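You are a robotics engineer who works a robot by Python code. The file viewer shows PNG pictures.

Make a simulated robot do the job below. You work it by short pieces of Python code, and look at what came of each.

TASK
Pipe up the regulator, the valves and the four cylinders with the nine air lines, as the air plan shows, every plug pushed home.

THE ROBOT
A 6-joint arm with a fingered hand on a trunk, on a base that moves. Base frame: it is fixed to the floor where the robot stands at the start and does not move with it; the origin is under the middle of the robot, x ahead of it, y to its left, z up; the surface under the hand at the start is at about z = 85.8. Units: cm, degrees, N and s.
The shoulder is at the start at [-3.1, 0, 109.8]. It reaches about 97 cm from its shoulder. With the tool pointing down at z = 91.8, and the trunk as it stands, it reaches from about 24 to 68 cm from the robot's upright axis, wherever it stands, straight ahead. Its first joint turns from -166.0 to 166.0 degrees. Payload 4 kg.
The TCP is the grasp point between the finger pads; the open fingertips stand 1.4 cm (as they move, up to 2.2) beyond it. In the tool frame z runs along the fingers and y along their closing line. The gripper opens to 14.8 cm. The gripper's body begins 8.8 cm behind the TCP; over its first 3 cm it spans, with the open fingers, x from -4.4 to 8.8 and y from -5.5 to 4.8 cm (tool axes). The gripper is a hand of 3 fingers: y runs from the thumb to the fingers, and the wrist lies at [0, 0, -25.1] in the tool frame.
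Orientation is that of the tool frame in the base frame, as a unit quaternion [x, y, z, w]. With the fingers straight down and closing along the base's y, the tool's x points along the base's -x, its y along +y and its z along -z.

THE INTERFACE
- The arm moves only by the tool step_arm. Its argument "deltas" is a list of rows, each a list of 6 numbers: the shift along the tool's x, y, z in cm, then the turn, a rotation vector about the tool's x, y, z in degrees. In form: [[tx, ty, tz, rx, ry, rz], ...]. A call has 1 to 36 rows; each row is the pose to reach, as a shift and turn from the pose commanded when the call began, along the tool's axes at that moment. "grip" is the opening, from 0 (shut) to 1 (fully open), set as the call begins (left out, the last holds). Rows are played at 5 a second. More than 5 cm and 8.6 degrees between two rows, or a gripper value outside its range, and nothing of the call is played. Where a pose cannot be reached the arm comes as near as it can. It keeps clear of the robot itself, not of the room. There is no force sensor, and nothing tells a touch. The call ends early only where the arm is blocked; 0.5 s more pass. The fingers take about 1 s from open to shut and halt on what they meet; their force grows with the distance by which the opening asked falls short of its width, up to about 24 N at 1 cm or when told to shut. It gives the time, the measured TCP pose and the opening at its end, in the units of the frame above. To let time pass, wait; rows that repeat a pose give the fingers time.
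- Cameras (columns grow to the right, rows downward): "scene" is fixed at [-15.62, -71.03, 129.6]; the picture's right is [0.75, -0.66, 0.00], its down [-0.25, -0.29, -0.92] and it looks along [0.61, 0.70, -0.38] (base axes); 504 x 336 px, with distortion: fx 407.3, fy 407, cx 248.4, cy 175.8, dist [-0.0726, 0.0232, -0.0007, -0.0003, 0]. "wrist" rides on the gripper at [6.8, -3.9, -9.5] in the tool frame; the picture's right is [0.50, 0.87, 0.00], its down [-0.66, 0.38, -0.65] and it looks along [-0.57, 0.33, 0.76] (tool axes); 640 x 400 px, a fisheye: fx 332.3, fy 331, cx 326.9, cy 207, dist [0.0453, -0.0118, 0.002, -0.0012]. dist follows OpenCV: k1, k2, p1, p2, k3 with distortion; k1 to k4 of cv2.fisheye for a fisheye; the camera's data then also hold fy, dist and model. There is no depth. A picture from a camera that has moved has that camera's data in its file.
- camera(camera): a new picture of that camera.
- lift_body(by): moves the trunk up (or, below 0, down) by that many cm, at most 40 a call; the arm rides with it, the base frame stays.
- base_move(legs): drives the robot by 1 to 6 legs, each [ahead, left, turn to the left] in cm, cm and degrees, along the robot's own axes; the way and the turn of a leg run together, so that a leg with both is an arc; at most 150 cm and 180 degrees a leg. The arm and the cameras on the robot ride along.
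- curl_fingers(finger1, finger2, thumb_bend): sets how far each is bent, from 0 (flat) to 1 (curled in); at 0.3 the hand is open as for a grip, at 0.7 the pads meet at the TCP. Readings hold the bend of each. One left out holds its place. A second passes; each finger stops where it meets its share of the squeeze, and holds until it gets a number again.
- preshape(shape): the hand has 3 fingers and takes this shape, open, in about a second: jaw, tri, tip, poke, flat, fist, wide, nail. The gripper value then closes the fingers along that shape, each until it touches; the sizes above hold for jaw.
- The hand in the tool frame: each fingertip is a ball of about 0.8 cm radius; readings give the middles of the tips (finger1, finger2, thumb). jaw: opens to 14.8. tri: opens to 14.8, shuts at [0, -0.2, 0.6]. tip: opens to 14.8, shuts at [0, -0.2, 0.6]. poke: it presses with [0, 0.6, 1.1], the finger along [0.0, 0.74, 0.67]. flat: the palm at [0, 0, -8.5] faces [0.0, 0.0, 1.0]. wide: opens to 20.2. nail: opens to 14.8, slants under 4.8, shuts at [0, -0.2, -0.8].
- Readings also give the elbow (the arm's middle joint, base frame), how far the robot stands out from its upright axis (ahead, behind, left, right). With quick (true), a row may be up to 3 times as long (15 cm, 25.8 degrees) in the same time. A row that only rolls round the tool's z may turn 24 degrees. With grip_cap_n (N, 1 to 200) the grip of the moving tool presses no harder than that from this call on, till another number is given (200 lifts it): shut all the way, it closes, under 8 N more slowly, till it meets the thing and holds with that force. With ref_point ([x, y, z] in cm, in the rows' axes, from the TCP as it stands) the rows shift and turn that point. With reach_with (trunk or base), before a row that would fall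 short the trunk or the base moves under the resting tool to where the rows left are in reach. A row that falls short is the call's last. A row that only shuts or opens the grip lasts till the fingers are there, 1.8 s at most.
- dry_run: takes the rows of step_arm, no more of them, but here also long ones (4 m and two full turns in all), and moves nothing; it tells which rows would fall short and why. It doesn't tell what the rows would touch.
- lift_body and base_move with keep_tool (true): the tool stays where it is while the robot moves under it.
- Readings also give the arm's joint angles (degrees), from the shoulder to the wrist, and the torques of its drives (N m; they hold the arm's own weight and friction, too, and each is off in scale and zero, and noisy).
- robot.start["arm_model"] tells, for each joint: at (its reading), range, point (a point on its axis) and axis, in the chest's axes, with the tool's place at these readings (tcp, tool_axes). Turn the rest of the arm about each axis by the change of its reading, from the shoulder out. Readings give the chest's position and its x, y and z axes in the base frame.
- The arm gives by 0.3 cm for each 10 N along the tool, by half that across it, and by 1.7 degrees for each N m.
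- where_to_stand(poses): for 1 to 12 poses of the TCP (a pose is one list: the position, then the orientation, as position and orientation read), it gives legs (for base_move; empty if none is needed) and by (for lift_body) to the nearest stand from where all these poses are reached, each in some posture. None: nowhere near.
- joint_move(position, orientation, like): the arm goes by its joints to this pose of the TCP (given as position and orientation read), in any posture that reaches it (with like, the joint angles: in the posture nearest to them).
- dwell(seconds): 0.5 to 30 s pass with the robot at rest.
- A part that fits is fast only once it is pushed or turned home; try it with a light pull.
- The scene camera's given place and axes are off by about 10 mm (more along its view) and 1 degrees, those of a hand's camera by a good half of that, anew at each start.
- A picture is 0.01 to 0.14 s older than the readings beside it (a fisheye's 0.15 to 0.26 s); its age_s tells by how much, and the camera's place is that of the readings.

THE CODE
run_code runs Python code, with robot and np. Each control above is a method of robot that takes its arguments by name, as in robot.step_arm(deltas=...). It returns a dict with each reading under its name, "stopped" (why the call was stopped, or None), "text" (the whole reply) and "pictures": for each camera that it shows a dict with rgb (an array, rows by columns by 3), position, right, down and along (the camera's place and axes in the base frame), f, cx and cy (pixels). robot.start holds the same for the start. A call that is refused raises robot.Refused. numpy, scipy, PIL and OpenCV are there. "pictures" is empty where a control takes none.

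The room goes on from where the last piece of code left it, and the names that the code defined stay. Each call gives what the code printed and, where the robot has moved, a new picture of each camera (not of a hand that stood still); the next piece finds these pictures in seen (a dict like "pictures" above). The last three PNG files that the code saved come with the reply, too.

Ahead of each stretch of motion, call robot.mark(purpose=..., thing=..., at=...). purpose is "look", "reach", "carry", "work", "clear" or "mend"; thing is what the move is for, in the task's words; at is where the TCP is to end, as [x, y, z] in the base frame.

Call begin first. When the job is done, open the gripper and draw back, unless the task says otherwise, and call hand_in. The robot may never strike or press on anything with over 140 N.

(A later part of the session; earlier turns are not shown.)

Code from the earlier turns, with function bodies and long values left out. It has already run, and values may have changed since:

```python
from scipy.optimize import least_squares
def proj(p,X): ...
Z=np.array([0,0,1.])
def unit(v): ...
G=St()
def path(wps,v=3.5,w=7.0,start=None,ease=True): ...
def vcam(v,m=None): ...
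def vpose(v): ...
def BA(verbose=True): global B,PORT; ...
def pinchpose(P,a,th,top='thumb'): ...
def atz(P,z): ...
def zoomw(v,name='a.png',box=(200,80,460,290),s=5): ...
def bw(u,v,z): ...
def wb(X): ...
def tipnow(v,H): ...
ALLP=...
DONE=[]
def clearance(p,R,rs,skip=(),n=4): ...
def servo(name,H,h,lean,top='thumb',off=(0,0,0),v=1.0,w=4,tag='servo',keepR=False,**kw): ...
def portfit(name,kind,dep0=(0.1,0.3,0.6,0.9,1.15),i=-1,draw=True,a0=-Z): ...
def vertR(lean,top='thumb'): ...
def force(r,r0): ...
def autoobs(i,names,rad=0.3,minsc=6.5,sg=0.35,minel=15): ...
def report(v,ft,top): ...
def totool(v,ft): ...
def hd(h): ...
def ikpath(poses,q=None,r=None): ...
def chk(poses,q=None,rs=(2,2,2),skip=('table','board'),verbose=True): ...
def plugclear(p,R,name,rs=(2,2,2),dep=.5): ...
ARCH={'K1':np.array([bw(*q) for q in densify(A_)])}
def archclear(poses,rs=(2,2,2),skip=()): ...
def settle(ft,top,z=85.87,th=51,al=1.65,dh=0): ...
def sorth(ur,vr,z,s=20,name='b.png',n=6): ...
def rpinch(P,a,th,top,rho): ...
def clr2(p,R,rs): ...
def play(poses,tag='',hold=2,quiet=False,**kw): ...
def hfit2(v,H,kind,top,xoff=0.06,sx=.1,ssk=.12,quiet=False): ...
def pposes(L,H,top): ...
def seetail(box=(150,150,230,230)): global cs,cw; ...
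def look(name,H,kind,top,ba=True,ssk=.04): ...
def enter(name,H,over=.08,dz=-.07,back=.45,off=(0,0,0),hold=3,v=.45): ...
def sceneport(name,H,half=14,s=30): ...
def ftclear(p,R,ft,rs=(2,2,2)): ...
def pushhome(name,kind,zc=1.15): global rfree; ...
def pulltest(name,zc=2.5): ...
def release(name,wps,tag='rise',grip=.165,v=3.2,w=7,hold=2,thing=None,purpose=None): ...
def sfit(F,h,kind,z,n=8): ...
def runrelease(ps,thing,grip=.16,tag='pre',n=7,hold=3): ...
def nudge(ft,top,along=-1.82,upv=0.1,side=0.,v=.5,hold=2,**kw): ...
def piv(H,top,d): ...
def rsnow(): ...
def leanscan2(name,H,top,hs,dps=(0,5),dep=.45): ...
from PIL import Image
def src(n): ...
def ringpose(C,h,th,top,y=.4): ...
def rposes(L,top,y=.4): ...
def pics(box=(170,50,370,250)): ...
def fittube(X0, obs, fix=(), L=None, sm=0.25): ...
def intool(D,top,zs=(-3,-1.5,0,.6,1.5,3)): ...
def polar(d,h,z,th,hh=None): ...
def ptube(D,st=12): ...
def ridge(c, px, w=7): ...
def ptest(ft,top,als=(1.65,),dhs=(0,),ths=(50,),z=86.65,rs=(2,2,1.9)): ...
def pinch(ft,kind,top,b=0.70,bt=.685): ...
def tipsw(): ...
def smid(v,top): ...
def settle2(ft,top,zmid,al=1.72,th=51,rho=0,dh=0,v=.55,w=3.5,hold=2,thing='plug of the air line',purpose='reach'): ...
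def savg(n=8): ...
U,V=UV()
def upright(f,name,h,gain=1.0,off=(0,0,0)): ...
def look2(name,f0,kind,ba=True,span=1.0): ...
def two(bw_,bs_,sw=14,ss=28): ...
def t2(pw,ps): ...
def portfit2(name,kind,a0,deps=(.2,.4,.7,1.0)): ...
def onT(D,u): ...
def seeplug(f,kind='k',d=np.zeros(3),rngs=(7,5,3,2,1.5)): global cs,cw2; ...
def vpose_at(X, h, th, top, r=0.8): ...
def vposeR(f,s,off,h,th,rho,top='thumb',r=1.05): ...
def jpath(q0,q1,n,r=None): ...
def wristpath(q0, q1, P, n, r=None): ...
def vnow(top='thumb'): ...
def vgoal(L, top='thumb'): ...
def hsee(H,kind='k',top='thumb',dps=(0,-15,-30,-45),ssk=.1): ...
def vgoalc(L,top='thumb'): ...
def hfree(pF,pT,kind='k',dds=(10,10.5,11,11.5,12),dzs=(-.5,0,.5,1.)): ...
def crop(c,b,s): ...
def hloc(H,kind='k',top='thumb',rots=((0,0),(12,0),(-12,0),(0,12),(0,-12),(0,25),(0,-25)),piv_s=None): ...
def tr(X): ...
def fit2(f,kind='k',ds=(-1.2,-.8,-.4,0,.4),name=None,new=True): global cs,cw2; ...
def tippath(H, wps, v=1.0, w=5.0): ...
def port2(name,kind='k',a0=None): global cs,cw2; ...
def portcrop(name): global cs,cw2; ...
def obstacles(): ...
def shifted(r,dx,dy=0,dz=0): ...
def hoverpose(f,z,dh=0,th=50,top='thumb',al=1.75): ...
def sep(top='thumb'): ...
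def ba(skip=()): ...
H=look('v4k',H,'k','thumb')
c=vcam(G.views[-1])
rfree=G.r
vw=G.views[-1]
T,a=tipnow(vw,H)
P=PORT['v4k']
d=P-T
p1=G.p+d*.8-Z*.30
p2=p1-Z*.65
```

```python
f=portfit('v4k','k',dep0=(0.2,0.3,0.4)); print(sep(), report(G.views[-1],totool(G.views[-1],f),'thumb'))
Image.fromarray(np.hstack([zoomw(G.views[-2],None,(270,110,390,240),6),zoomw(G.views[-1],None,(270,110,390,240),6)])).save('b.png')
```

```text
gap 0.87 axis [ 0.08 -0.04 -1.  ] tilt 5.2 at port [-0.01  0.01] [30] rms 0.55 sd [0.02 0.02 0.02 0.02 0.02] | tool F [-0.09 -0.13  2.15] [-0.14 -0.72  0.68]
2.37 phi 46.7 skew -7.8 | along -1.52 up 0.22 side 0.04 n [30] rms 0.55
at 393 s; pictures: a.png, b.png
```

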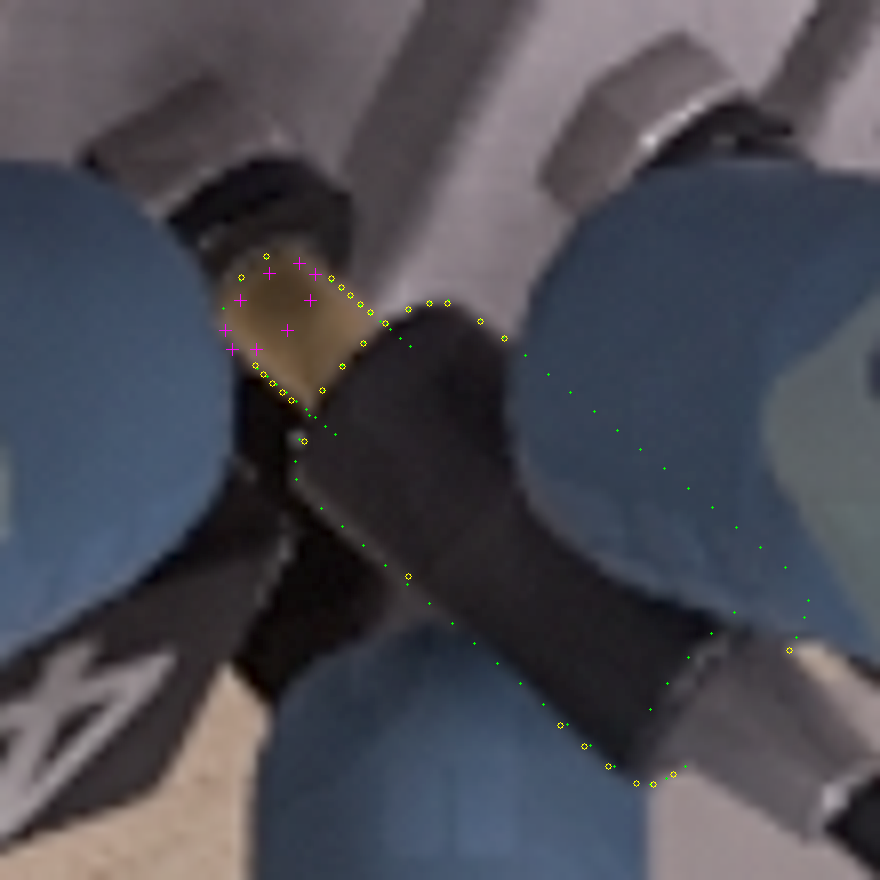

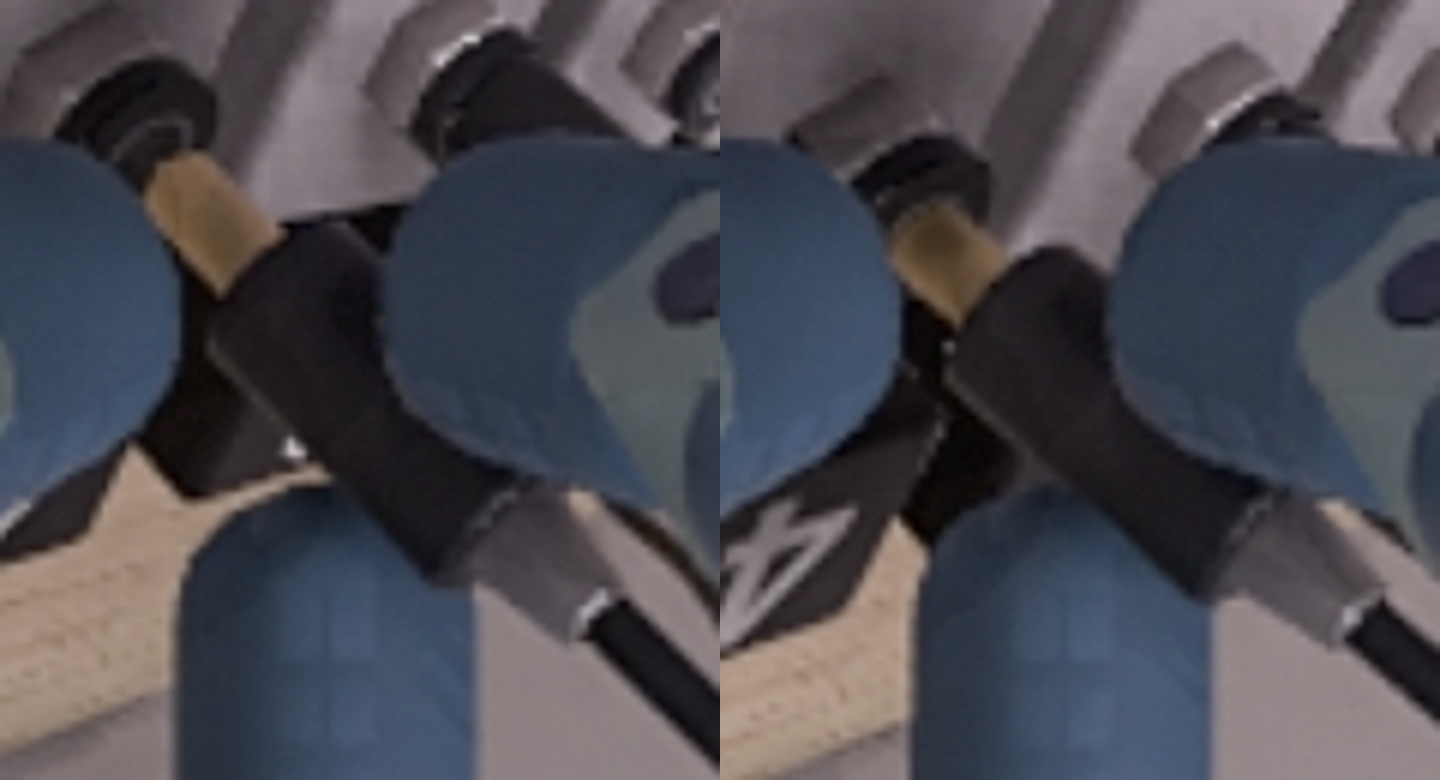

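```python
P=PORT['v4k']; vw=G.views[-1]; p0,R0=vpose(vw); off=G.p-p0; dR=G.R*R0.inv(); print(wb(off))
for L in (-98,-90,-80):
    R1=vertR(hd(L)); p1=P+Z*3.05
    ps=path([(p1,R1)],v=1.0,w=6,start=(p0,R0))
    print(L,[plugclear(p,R,'v4k',dep=.35)[0] for p,R in ps], min(clearance(p,R,[2.05]*3,skip=('c_v4k',),n=1)[0] for p,R in ps+[(P+Z*1.9,R1)]), archclear(ps))
    Q=chk(ps,skip=('table','board','c_v4k'))
```

```text
[ 0.04  0.04 -0.05]
-98 [0.19, 0.2, 0.22, 0.26, 0.31, 0.37, 0.43, 0.49, 0.52] (0.45, 'f2.2', 'sol4') [(1.5, 'f1.0', 'K3', 8), (9.1, 'f1.0', 'K1', 8)]
rows 9 end q [  26.   39.    0.   72.    4.   61. -100.] min margin [124.  61.  99.  48. 123.  25.  48.] min q6 61 max step 6 err 0.00 clear ((1.15, 'th.2', 'V4'), 0)
-90 [0.18, 0.17, 0.18, 0.22, 0.27, 0.33, 0.41, 0.49, 0.52] (0.45, 'f2.2', 'sol4') [(2.2, 'f1.0', 'K3', 8), (9.7, 'f1.0', 'K1', 8)]
rows 9 end q [  26.   39.    0.   72.    4.   61. -108.] min margin [124.  61.  99.  48. 123.  25.  48.] min q6 61 max step 6 err 0.00 clear ((1.15, 'th.2', 'V4'), 0)
-80 [0.16, 0.13, 0.13, 0.16, 0.22, 0.3, 0.38, 0.48, 0.52] (0.47, 'f2.2', 'sol4') [(2.1, 'f2.2', 'K3', 8), (8.9, 'f2.0', 'K1', 8)]
rows 9 end q [  26.   39.    0.   72.    4.   61. -118.] min margin [124.  60.  99.  48. 123.  24.  46.] min q6 61 max step 6 err 0.00 clear ((1.15, 'th.2', 'V4'), 0)
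at 393 s; pictures: none, as the robot has not moved
```

```python
play([(G.p+bw(.1,-.03,-.15),G.R)],tag='press',hold=2,quiet=True); print(force(G.r,rfree),sep())
R1=vertR(hd(-95)); p1=P+Z*3.05
robot.mark(purpose='reach',thing='plug standing in valve 4 black port',at=p1.tolist())
pa=G.p+Z*.2
ps=[(pa,G.R)]*3+path([(p1+off,dR*R1)],v=1.0,w=6,start=(pa,G.R))
play(ps,tag='swing',grip=.17,hold=2)
i=len(G.views)-1; t=autoobs(i,[k for k in ALLP if k not in DONE+['v4k']],.25,minel=12); BA(False)
f=portfit('v4k','k',dep0=(0.2,0.35,0.5)); portcrop('v4k'); print(wb(vpose(G.views[-1])[0]-P))
```

```text
[0.5  0.93 2.82] 2.37
t 397.2 pos [53.36, -25.94, 93.84] err [-0.02 -0.02 -0.06] rot err [ 0.34  0.13 -0.06] gap 2.57 stopped None
  tips [[1.87, 1.09, 0.59], [-1.78, 1.07, 0.61], [-0.04, -2.03, 0.6]] bend [0.63, 0.63, 0.63] 
  q [25.6, 39.5, 0.0, 71.5, 4.5, 61.3, -103.2] tau [1.35, -23.36, 0.06, -7.06, -0.1, 0.02, 0.06]
gap 0.91 axis [-0.04 -0.08 -1.  ] tilt 4.8 at port [0.02 0.01] [24] rms 1.31 sd [0.03 0.01 0.05 0.01 0.02] | tool F [ 0.07 -0.03  1.95] [ 0.03 -0.08  1.  ]
[0.12 0.09 2.86]
at 397 s; pictures: scene, wrist, a.png, b.png
```

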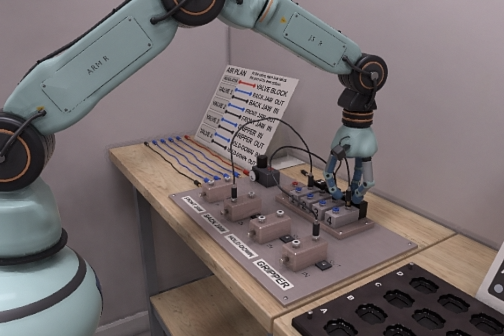

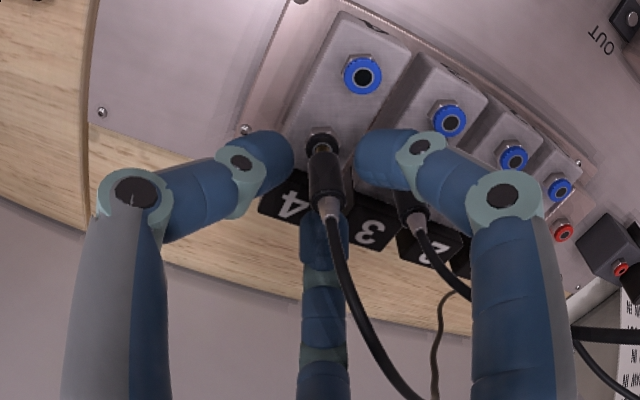

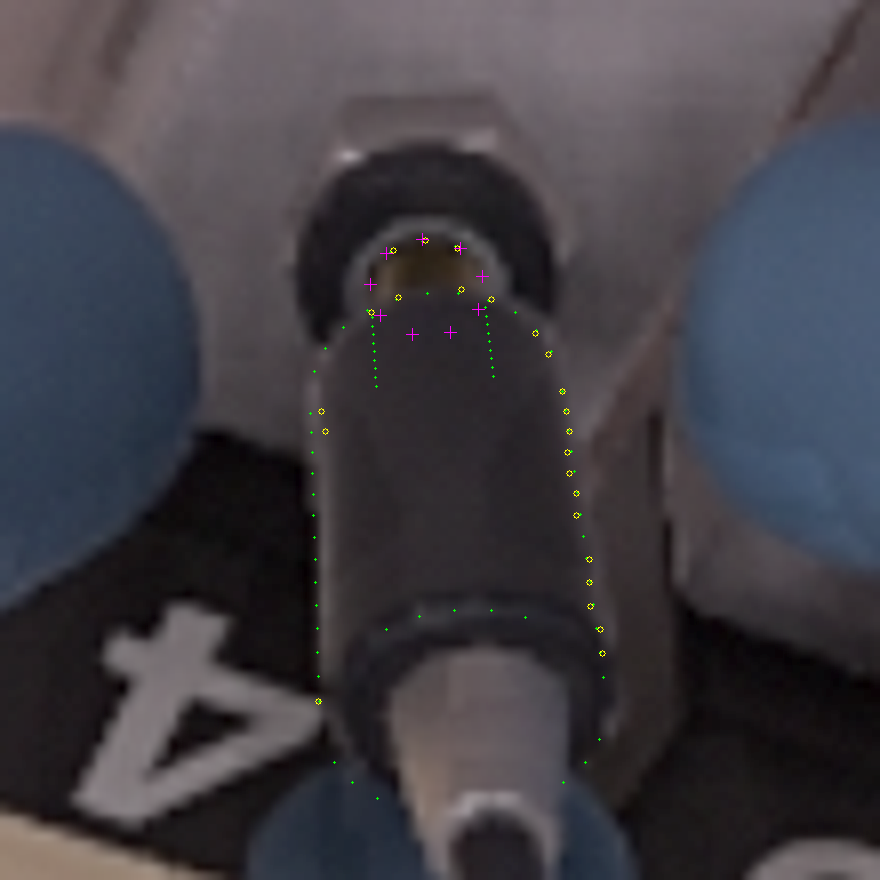

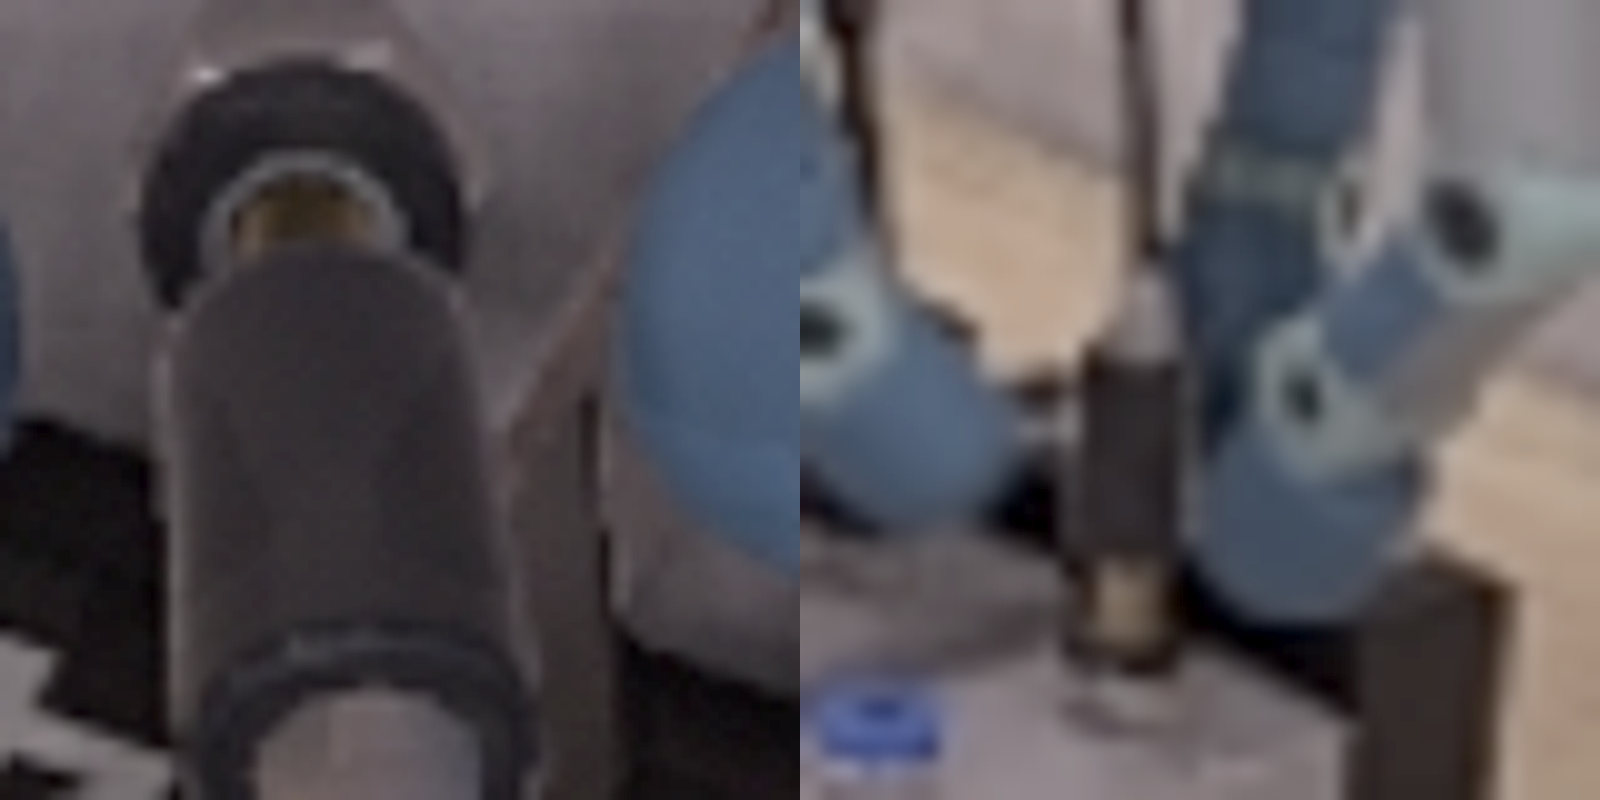

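```python
G.p=G.p+Z*.1
_p=G.p.copy(); G.p=G.p-Z*.1
pushhome('v4k','k',1.1); portcrop('v4k')
```

```text
t 400.8 pos [53.26, -25.9, 92.63] err [0.01 0.09 0.63] rot err [ 0.18 -0.2   0.06] gap 0.96 stopped None
  tips [[1.05, 0.47, 0.52], [-1.01, 0.45, 0.45], [0.03, -1.0, 0.51]] bend [0.68, 0.69, 0.68] 
  q [25.6, 40.1, 0.0, 72.4, 4.7, 59.5, -103.4] tau [0.36, -14.04, -0.28, -1.45, 0.04, 0.4, 0.07]
  cmd 1.10 TCP over port 1.73 force [ 1.3  -1.11 15.1 ]
at 401 s; pictures: scene, wrist, b.png
```

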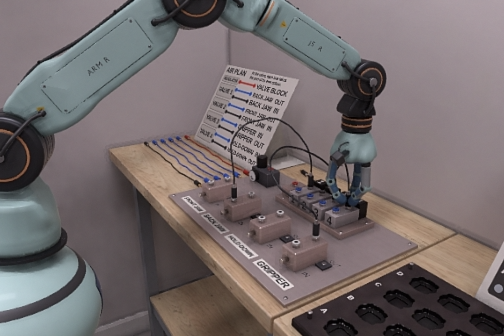

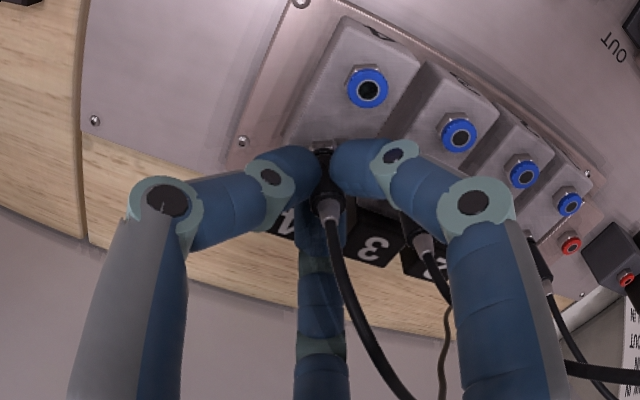

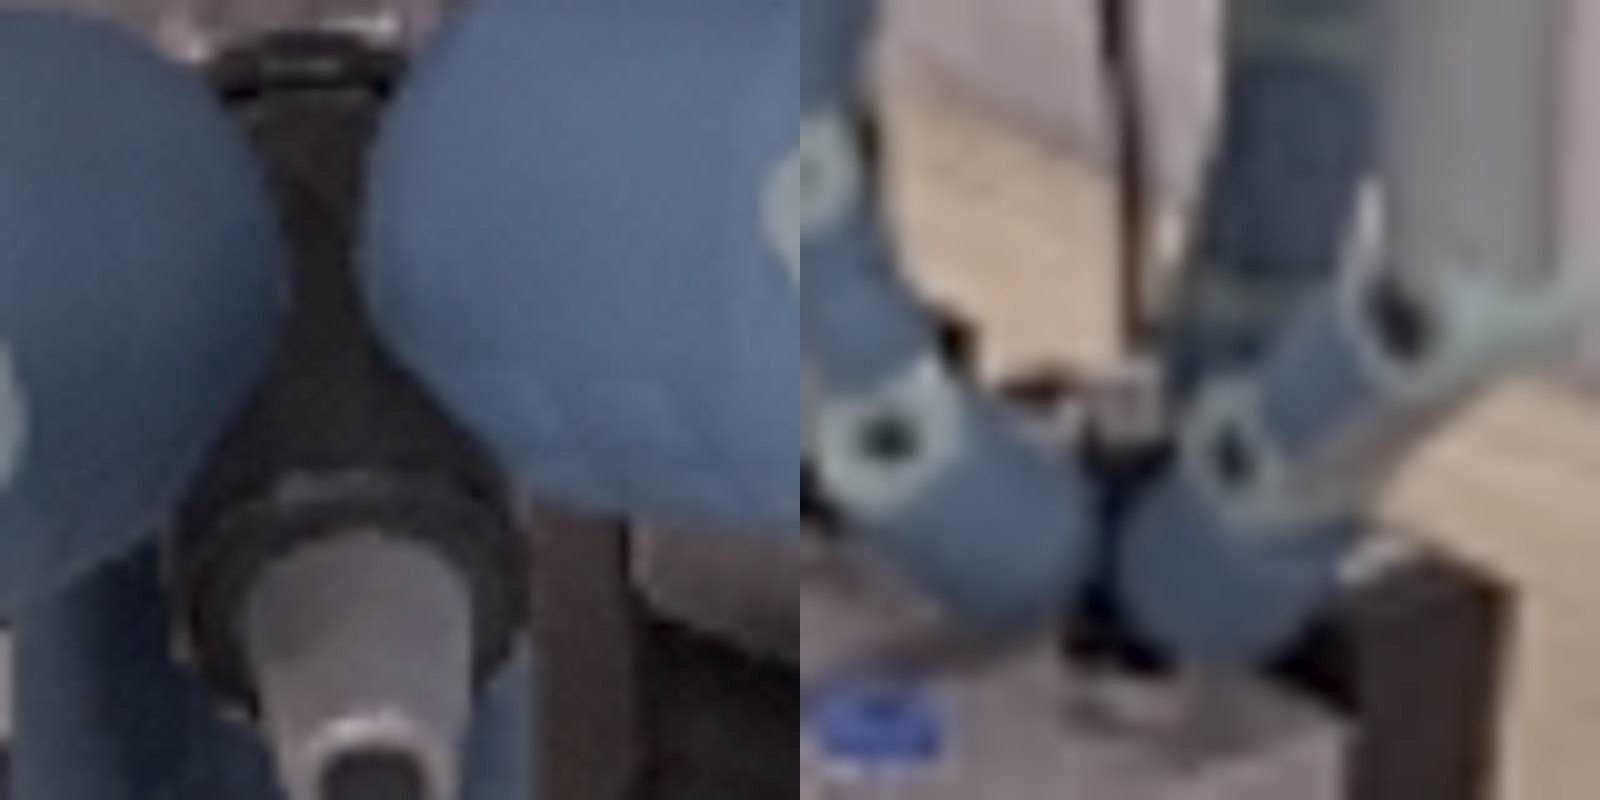

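```python
pulltest('v4k',2.35)
```

```text
cmd 2.35 TCP over port 1.97 force [ 2.77 -0.21 -8.4 ]
at 402 s; pictures: scene, wrist, b.png
```

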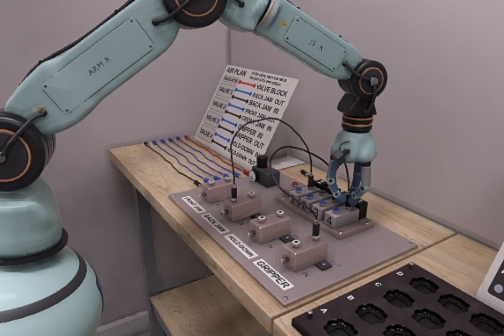

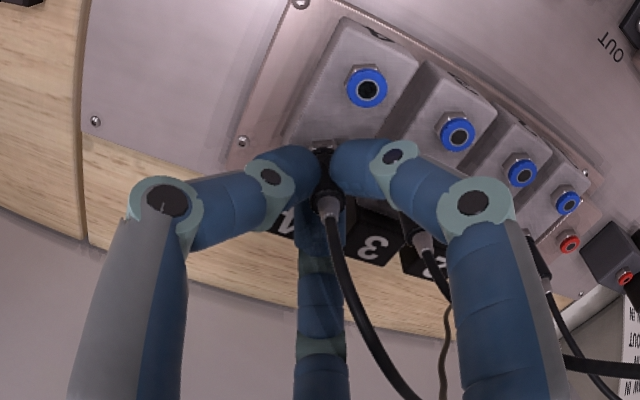

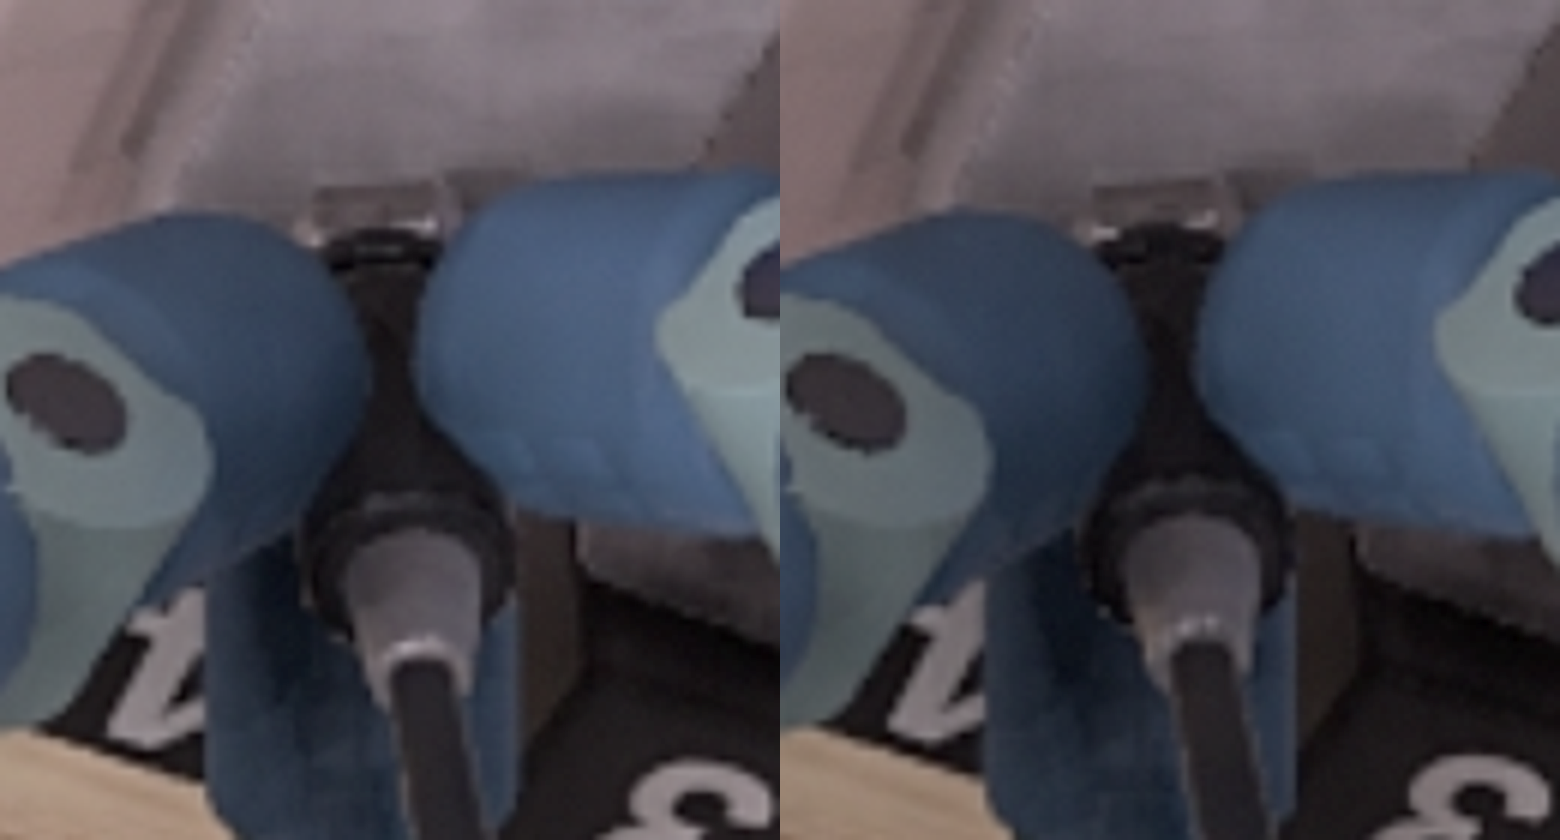

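```python
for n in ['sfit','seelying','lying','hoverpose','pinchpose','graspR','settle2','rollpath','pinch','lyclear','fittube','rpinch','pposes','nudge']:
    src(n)
cs=savg(10); Image.fromarray(crop(cs,(270,110,400,230),10)).save('s.png')
```

```text
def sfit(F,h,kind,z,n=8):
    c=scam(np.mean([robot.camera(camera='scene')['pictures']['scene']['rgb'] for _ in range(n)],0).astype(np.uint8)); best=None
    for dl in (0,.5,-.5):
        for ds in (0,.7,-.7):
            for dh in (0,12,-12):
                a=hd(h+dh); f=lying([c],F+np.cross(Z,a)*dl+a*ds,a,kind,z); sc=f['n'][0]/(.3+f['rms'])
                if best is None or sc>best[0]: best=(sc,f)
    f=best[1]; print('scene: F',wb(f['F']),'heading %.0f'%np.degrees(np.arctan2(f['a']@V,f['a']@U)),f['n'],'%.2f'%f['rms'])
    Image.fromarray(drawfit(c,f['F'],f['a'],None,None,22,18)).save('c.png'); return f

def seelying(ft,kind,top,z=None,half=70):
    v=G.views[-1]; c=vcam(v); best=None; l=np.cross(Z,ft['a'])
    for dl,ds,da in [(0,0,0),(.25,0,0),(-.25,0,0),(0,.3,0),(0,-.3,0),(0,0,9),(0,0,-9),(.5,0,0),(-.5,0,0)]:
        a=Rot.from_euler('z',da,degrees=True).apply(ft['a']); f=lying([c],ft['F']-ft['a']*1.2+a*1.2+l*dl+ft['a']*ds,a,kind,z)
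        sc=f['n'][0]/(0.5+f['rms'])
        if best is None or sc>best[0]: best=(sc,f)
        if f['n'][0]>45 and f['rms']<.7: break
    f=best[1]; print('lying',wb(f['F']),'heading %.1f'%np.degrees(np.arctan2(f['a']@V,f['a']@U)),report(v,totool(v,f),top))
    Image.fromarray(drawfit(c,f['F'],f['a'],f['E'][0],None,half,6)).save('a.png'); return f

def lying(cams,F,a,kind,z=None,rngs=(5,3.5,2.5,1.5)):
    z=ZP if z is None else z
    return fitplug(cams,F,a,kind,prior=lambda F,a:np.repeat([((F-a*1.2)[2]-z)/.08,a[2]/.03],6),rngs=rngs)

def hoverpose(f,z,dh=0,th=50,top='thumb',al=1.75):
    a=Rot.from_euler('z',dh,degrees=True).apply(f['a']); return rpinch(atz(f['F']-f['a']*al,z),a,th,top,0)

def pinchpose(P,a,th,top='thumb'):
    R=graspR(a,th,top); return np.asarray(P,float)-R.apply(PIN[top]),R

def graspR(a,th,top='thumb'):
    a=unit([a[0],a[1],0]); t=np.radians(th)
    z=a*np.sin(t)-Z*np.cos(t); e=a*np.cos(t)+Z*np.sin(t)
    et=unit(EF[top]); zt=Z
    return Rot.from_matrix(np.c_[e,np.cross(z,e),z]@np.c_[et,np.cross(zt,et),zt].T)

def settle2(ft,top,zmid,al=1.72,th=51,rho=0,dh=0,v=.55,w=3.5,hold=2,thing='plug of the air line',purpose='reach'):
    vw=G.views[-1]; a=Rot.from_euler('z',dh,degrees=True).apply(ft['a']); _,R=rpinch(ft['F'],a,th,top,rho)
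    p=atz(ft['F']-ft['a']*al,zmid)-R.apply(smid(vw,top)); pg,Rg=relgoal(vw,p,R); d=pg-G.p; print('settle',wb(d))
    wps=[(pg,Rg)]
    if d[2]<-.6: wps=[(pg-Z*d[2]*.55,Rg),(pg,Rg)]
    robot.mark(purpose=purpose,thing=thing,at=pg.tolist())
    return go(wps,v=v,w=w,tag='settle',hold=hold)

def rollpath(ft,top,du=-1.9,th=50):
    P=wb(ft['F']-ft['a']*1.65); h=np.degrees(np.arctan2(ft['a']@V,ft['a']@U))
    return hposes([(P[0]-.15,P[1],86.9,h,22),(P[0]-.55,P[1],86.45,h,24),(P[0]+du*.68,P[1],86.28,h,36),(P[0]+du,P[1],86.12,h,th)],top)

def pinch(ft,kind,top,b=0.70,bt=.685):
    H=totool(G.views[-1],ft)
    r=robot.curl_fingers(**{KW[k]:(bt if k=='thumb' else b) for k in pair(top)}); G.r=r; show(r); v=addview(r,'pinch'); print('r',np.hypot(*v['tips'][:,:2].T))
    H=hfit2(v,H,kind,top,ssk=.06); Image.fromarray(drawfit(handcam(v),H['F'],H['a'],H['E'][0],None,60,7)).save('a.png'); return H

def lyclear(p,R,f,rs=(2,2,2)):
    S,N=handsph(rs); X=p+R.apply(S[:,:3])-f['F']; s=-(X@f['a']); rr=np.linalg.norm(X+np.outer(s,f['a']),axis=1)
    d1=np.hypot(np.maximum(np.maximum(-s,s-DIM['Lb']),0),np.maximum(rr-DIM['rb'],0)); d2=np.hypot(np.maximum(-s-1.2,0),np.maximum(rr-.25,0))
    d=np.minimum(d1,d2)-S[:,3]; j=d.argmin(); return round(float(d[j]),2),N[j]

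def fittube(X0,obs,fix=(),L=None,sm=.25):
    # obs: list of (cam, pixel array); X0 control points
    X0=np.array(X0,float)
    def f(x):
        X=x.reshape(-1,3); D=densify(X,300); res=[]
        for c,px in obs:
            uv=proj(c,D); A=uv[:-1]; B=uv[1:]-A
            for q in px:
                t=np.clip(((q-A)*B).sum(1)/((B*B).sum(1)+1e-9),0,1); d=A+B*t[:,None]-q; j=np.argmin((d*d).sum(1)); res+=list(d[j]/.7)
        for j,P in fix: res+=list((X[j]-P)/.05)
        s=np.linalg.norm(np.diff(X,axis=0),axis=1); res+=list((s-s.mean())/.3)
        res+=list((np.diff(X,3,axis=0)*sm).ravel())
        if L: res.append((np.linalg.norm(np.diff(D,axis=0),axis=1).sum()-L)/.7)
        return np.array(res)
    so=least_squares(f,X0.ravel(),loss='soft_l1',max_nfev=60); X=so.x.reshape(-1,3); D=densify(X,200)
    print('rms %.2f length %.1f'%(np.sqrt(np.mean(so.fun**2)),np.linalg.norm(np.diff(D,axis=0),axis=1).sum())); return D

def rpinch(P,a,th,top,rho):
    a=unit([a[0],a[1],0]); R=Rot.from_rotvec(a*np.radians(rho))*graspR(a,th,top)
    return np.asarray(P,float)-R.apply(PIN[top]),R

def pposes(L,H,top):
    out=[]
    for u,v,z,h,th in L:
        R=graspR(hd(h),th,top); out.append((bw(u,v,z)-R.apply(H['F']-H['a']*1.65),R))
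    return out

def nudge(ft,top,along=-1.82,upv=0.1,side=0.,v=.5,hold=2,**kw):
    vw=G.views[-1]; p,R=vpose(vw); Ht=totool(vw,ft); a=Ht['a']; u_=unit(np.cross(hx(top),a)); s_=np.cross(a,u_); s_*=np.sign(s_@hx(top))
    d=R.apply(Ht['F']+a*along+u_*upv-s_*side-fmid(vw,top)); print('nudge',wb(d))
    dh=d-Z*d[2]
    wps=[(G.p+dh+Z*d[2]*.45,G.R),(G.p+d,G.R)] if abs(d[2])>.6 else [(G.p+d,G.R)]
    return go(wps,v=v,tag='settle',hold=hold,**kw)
at 402 s; pictures: s.png
```

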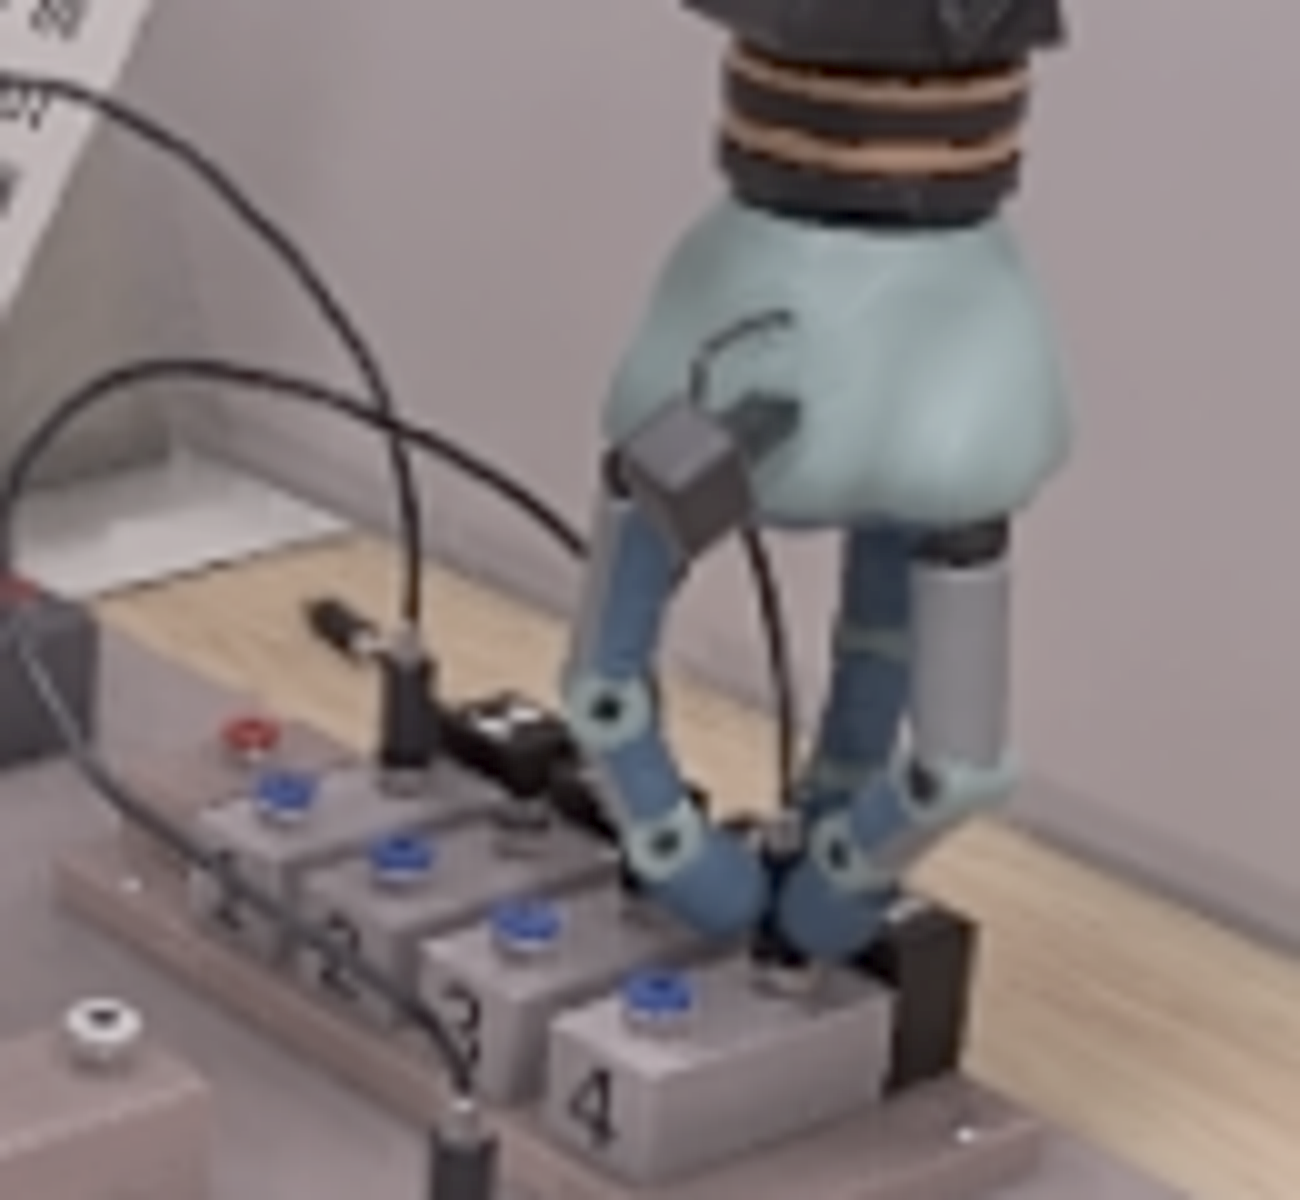

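```python
def ray2z(c,uv,z):
    so=least_squares(lambda x:proj(c,np.array([x[0],x[1],z]))-np.array(uv),[60,0]); return np.array([*so.x,z])
A=ray2z(cs,(270+31.5,110+60.3),85.63); B=ray2z(cs,(270+35.5,110+63.8),85.63); print(wb(A),wb(B))
fK=sfit(A,90,'k',85.63)
Image.fromarray(G.views[-1]['w']['rgb']).resize((1280,800),Image.LANCZOS).save('w.png')
```

```text
[70.57 15.53 85.63] [69.76 12.67 85.63]
scene: F [70.23 14.84 85.63] heading 79 [35] 0.28
at 402 s; pictures: c.png, w.png
```

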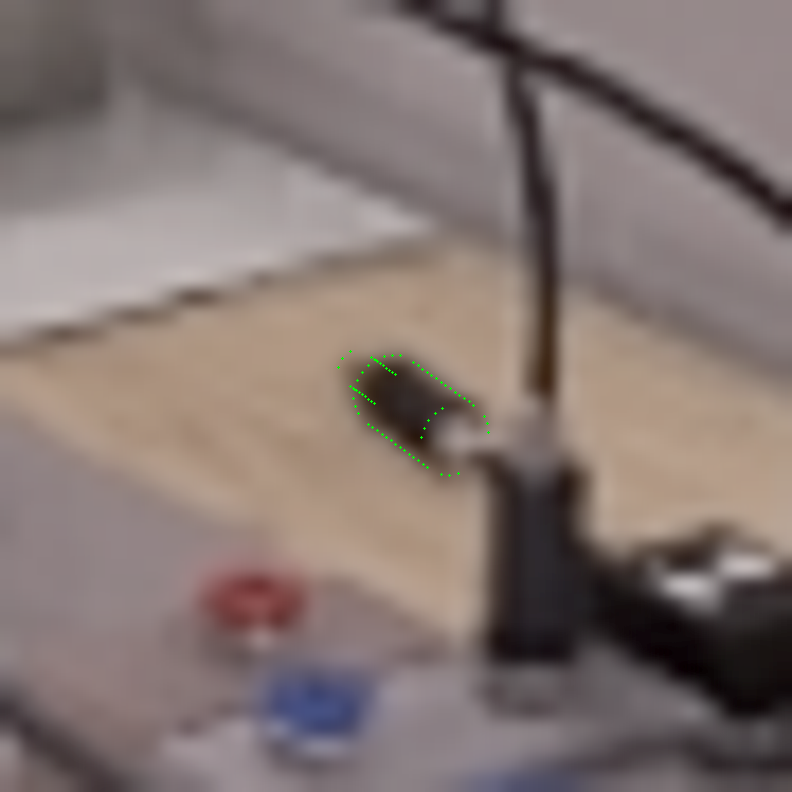

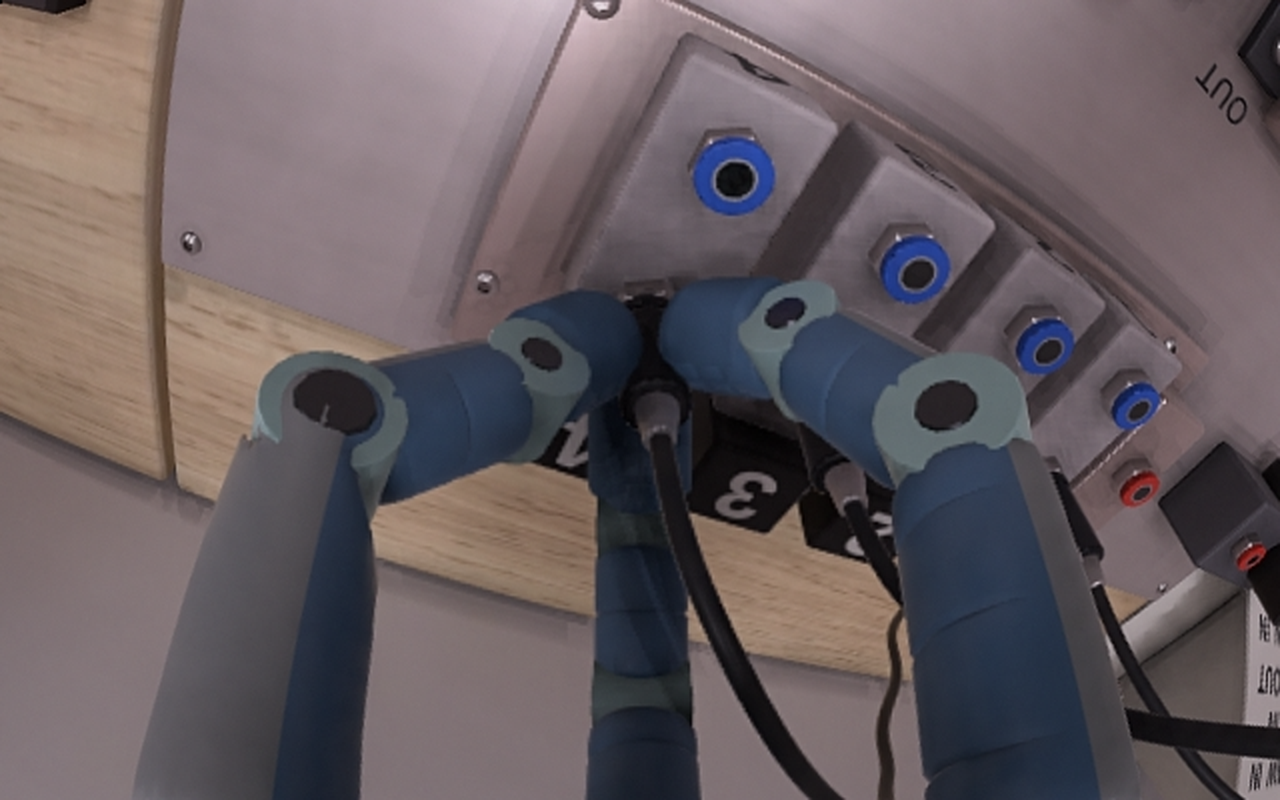

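```python
print([(n,np.round(lo,1).tolist(),np.round(hi,1).tolist()) for n,lo,hi in obstacles() if not n.startswith('c_')])
for dh in (0,-6,-12,6):
    for z in (87.7,85.85):
        p,R=hoverpose(fK,z,dh); Q=ikpath(path([(p,R)],v=4,w=8,start=(p+Z*1,R)),q=[50,55,0,45,-60,40,120]) 
        print(dh,z,clearance(p,R,[1.8]*3,skip=('table',),n=3),np.round(Q[-1]))
print(G.r['joint angles'])
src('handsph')
```

```text
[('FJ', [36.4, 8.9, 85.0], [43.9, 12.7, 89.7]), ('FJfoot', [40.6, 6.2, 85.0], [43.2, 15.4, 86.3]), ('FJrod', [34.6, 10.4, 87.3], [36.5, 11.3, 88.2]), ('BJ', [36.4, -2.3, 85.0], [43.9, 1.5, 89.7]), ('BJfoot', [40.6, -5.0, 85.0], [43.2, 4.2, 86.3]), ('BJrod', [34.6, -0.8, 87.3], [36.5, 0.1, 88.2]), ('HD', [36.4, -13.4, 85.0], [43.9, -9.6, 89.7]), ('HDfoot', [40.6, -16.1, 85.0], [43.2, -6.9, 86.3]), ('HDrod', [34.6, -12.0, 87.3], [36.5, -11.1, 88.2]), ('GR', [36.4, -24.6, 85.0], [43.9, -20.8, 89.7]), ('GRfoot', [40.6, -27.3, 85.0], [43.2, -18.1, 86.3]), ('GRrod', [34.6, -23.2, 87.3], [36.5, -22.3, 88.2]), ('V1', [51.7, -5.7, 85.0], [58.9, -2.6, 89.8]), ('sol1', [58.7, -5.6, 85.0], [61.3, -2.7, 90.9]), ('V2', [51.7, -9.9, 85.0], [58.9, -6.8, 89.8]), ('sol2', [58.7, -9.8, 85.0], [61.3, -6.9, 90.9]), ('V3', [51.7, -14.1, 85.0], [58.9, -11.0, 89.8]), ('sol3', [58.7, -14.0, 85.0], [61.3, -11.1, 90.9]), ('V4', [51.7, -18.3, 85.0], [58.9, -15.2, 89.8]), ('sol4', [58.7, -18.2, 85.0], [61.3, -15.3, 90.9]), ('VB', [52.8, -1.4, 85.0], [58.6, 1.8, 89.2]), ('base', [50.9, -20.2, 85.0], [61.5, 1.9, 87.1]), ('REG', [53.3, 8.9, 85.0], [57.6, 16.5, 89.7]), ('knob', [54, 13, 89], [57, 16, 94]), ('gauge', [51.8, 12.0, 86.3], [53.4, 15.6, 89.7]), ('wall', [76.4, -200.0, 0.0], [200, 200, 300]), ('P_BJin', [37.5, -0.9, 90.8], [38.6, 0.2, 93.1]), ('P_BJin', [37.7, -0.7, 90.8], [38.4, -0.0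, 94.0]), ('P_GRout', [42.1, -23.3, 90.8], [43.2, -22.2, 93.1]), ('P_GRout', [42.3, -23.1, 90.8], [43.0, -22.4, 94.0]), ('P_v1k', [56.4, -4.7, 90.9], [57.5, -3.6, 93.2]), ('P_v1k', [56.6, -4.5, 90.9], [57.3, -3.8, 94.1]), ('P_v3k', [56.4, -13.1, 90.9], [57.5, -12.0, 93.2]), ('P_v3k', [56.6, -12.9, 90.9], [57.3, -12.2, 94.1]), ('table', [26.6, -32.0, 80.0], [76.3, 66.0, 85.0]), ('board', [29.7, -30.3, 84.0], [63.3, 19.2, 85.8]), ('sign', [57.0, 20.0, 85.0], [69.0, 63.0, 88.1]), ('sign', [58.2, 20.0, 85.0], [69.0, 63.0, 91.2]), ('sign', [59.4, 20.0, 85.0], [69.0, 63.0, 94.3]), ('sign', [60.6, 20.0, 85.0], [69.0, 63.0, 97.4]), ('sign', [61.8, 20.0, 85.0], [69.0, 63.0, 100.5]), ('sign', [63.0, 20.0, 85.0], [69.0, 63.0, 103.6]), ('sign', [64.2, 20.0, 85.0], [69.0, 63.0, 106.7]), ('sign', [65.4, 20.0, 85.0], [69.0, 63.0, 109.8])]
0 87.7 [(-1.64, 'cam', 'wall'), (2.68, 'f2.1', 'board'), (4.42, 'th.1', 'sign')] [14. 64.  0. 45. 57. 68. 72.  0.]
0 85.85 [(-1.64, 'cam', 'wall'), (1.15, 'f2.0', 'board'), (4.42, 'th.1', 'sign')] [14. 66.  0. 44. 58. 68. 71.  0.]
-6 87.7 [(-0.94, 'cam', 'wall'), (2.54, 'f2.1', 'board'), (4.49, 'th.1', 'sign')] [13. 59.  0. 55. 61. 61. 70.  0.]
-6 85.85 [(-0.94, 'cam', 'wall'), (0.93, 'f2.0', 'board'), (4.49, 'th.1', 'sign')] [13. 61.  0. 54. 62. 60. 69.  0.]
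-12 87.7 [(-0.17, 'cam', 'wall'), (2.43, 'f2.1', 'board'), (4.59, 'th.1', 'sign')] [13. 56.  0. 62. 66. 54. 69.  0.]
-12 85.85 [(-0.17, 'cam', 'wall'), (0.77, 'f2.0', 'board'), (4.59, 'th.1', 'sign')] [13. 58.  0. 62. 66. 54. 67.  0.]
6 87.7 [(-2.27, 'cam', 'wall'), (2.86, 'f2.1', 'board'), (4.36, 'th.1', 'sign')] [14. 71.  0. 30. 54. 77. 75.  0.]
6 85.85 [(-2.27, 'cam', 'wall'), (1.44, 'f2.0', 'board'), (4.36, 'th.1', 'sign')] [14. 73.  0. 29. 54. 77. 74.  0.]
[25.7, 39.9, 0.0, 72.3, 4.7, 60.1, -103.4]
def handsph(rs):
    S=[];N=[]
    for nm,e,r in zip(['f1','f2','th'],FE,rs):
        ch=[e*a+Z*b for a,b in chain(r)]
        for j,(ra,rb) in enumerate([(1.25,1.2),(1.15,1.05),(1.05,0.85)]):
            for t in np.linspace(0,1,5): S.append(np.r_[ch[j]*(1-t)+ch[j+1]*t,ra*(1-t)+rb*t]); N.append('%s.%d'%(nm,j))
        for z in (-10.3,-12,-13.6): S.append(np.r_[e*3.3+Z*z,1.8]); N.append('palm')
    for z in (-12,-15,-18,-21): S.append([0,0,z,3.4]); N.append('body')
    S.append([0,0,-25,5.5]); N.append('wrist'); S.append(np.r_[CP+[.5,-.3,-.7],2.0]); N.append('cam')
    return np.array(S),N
at 402 s; pictures: none, as the robot has not moved
```

```python
Pm=wb(fK['F']-fK['a']*1.75); print(Pm)
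for h in (68,64,60,55):
  for du in (0,-.8):
    for z in (85.85,):
        p,R=pinchpose(bw(Pm[0]+du,Pm[1],z),hd(h),50); Q=ikpath(path([(p,R)],v=4,w=8,start=(p+Z*1,R)),q=[14,60,0,55,60,60,70]) 
        print(h,du,clearance(p,R,[1.8]*3,skip=('table',),n=3),archclear([(p,R)]),np.round(Q[-1]))
for k in ARCH: print(k,np.round(wb(ARCH[k][::max(1,len(ARCH[k])//12)]),1).tolist())
```

```text
[69.88 13.13 85.63]
68 0 [(-0.36, 'cam', 'wall'), (0.8, 'f2.0', 'board'), (4.56, 'th.1', 'sign')] [(1.2, 'wrist', 'K1', 0), (5.3, 'wrist', 'K3', 0)] [13. 59.  0. 60. 65. 55. 68.  0.]
68 -0.8 [(0.44, 'cam', 'wall'), (0.44, 'f2.1', 'board'), (4.41, 'th.1', 'sign')] [(0.5, 'wrist', 'K1', 0), (4.7, 'wrist', 'K3', 0)] [13. 57.  0. 63. 66. 55. 66.  0.]
64 0 [(0.17, 'cam', 'wall'), (0.72, 'f2.0', 'board'), (4.29, 'wrist', 'P_v1k')] [(-0.0, 'wrist', 'K1', 0), (4.8, 'wrist', 'K3', 0)] [13. 56.  0. 65. 69. 51. 67.  0.]
64 -0.8 [(0.38, 'f2.1', 'board'), (0.97, 'cam', 'wall'), (3.97, 'wrist', 'P_v1k')] [(-0.8, 'wrist', 'K1', 0), (4.4, 'wrist', 'K3', 0)] [13. 55.  0. 67. 70. 51. 65.  0.]
60 0 [(0.67, 'f2.0', 'board'), (0.72, 'cam', 'wall'), (3.85, 'wrist', 'P_v1k')] [(-1.3, 'wrist', 'K1', 0), (4.6, 'wrist', 'K3', 0)] [12. 55.  0. 69. 72. 47. 66.  0.]
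60 -0.8 [(0.34, 'f2.1', 'board'), (1.52, 'cam', 'wall'), (3.62, 'wrist', 'P_v1k')] [(-2.0, 'wrist', 'K1', 0), (4.2, 'wrist', 'K3', 0)] [12. 53.  0. 71. 74. 47. 64.  0.]
55 0 [(0.62, 'f2.0', 'board'), (1.44, 'cam', 'wall'), (3.57, 'wrist', 'P_v1k')] [(-2.7, 'wrist', 'K1', 0), (4.6, 'wrist', 'K3', 0)] [11. 53.  0. 73. 77. 42. 64.  0.]
55 -0.8 [(0.31, 'f2.1', 'board'), (2.24, 'cam', 'wall'), (3.16, 'palm', 'REG')] [(-3.5, 'wrist', 'K1', 0), (4.3, 'wrist', 'K3', 0)] [11. 51.  0. 76. 79. 42. 62.  0.]
Traceback (most recent call last):
  File "code328", line 7, in <module>
    for k in ARCH: print(k,np.round(wb(ARCH[k][::max(1,len(ARCH[k])//12)]),1).tolist())
                                    ~~^^^^^^^^^^^^^^^^^^^^^^^^^^^^^^^^^^^^
  File "code24", line 6, in wb
    def wb(X): return np.array([X@U,X@V,X[2]])
                      ~~~~~~~~^^^^^^^^^^^^^^^^
ValueError: setting an array element with a sequence. The requested array has an inhomogeneous shape after 1 dimensions. The detected shape was (3,) + inhomogeneous part.
at 402 s; pictures: none, as the robot has not moved
```

```python
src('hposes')
def wbs(X): X=np.asarray(X); return np.c_[X@U,X@V,X[:,2]]
for k in ARCH: print(k,np.round(wbs(ARCH[k][::max(1,len(ARCH[k])//12)]),1).tolist())
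p1=atz(G.p,G.r['position'][2]+.1); R1=G.R; c0=wb(p1); print(c0)
def hp(L,top='thumb'): return [pinchpose(bw(u,v,z),hd(h),th,top) for u,v,z,h,th in L]
wps=[(p1+bw(0,-.3,3.2),R1),(p1+bw(0,-3,8),R1)]+hp([(58,-20,106,240,0),(62,-13,110,180,5),(65,-2,109,120,20),(67.5,8,104,75,42),(69.4,12.6,95,62,50),(69.6,13.1,88.3,62,50)])
ps=[(p1,R1)]*2+path(wps,v=3.2,w=8,start=(p1,R1)); Q=chk(ps,skip=('table','c_v4k')); print(archclear(ps))
print([clearance(p,R,(2,2,2),('table','c_v4k'),1)[0] for p,R in ps[8::3]])
```

```text
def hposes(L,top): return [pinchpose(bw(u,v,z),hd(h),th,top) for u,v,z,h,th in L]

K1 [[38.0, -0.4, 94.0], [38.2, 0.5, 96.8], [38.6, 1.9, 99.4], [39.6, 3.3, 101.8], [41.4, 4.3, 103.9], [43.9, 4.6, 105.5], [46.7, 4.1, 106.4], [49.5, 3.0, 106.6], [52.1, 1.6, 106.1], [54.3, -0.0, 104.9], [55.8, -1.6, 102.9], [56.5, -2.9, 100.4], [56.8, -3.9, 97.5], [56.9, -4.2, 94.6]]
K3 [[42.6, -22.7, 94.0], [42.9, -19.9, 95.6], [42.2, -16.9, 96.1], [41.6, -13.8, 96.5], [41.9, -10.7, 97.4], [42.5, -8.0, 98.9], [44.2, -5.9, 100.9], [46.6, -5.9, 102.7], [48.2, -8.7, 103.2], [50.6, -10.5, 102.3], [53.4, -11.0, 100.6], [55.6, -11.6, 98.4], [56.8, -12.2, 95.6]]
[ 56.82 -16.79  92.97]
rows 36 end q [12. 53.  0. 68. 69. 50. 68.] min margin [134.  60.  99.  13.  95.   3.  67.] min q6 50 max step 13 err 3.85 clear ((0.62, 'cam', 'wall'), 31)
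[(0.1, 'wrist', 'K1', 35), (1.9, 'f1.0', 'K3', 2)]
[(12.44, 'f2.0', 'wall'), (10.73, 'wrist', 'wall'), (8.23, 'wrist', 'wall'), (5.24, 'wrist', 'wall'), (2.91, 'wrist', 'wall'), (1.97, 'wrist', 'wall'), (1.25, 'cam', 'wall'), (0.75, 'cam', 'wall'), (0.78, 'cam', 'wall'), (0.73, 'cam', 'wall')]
at 402 s; pictures: none, as the robot has not moved
```

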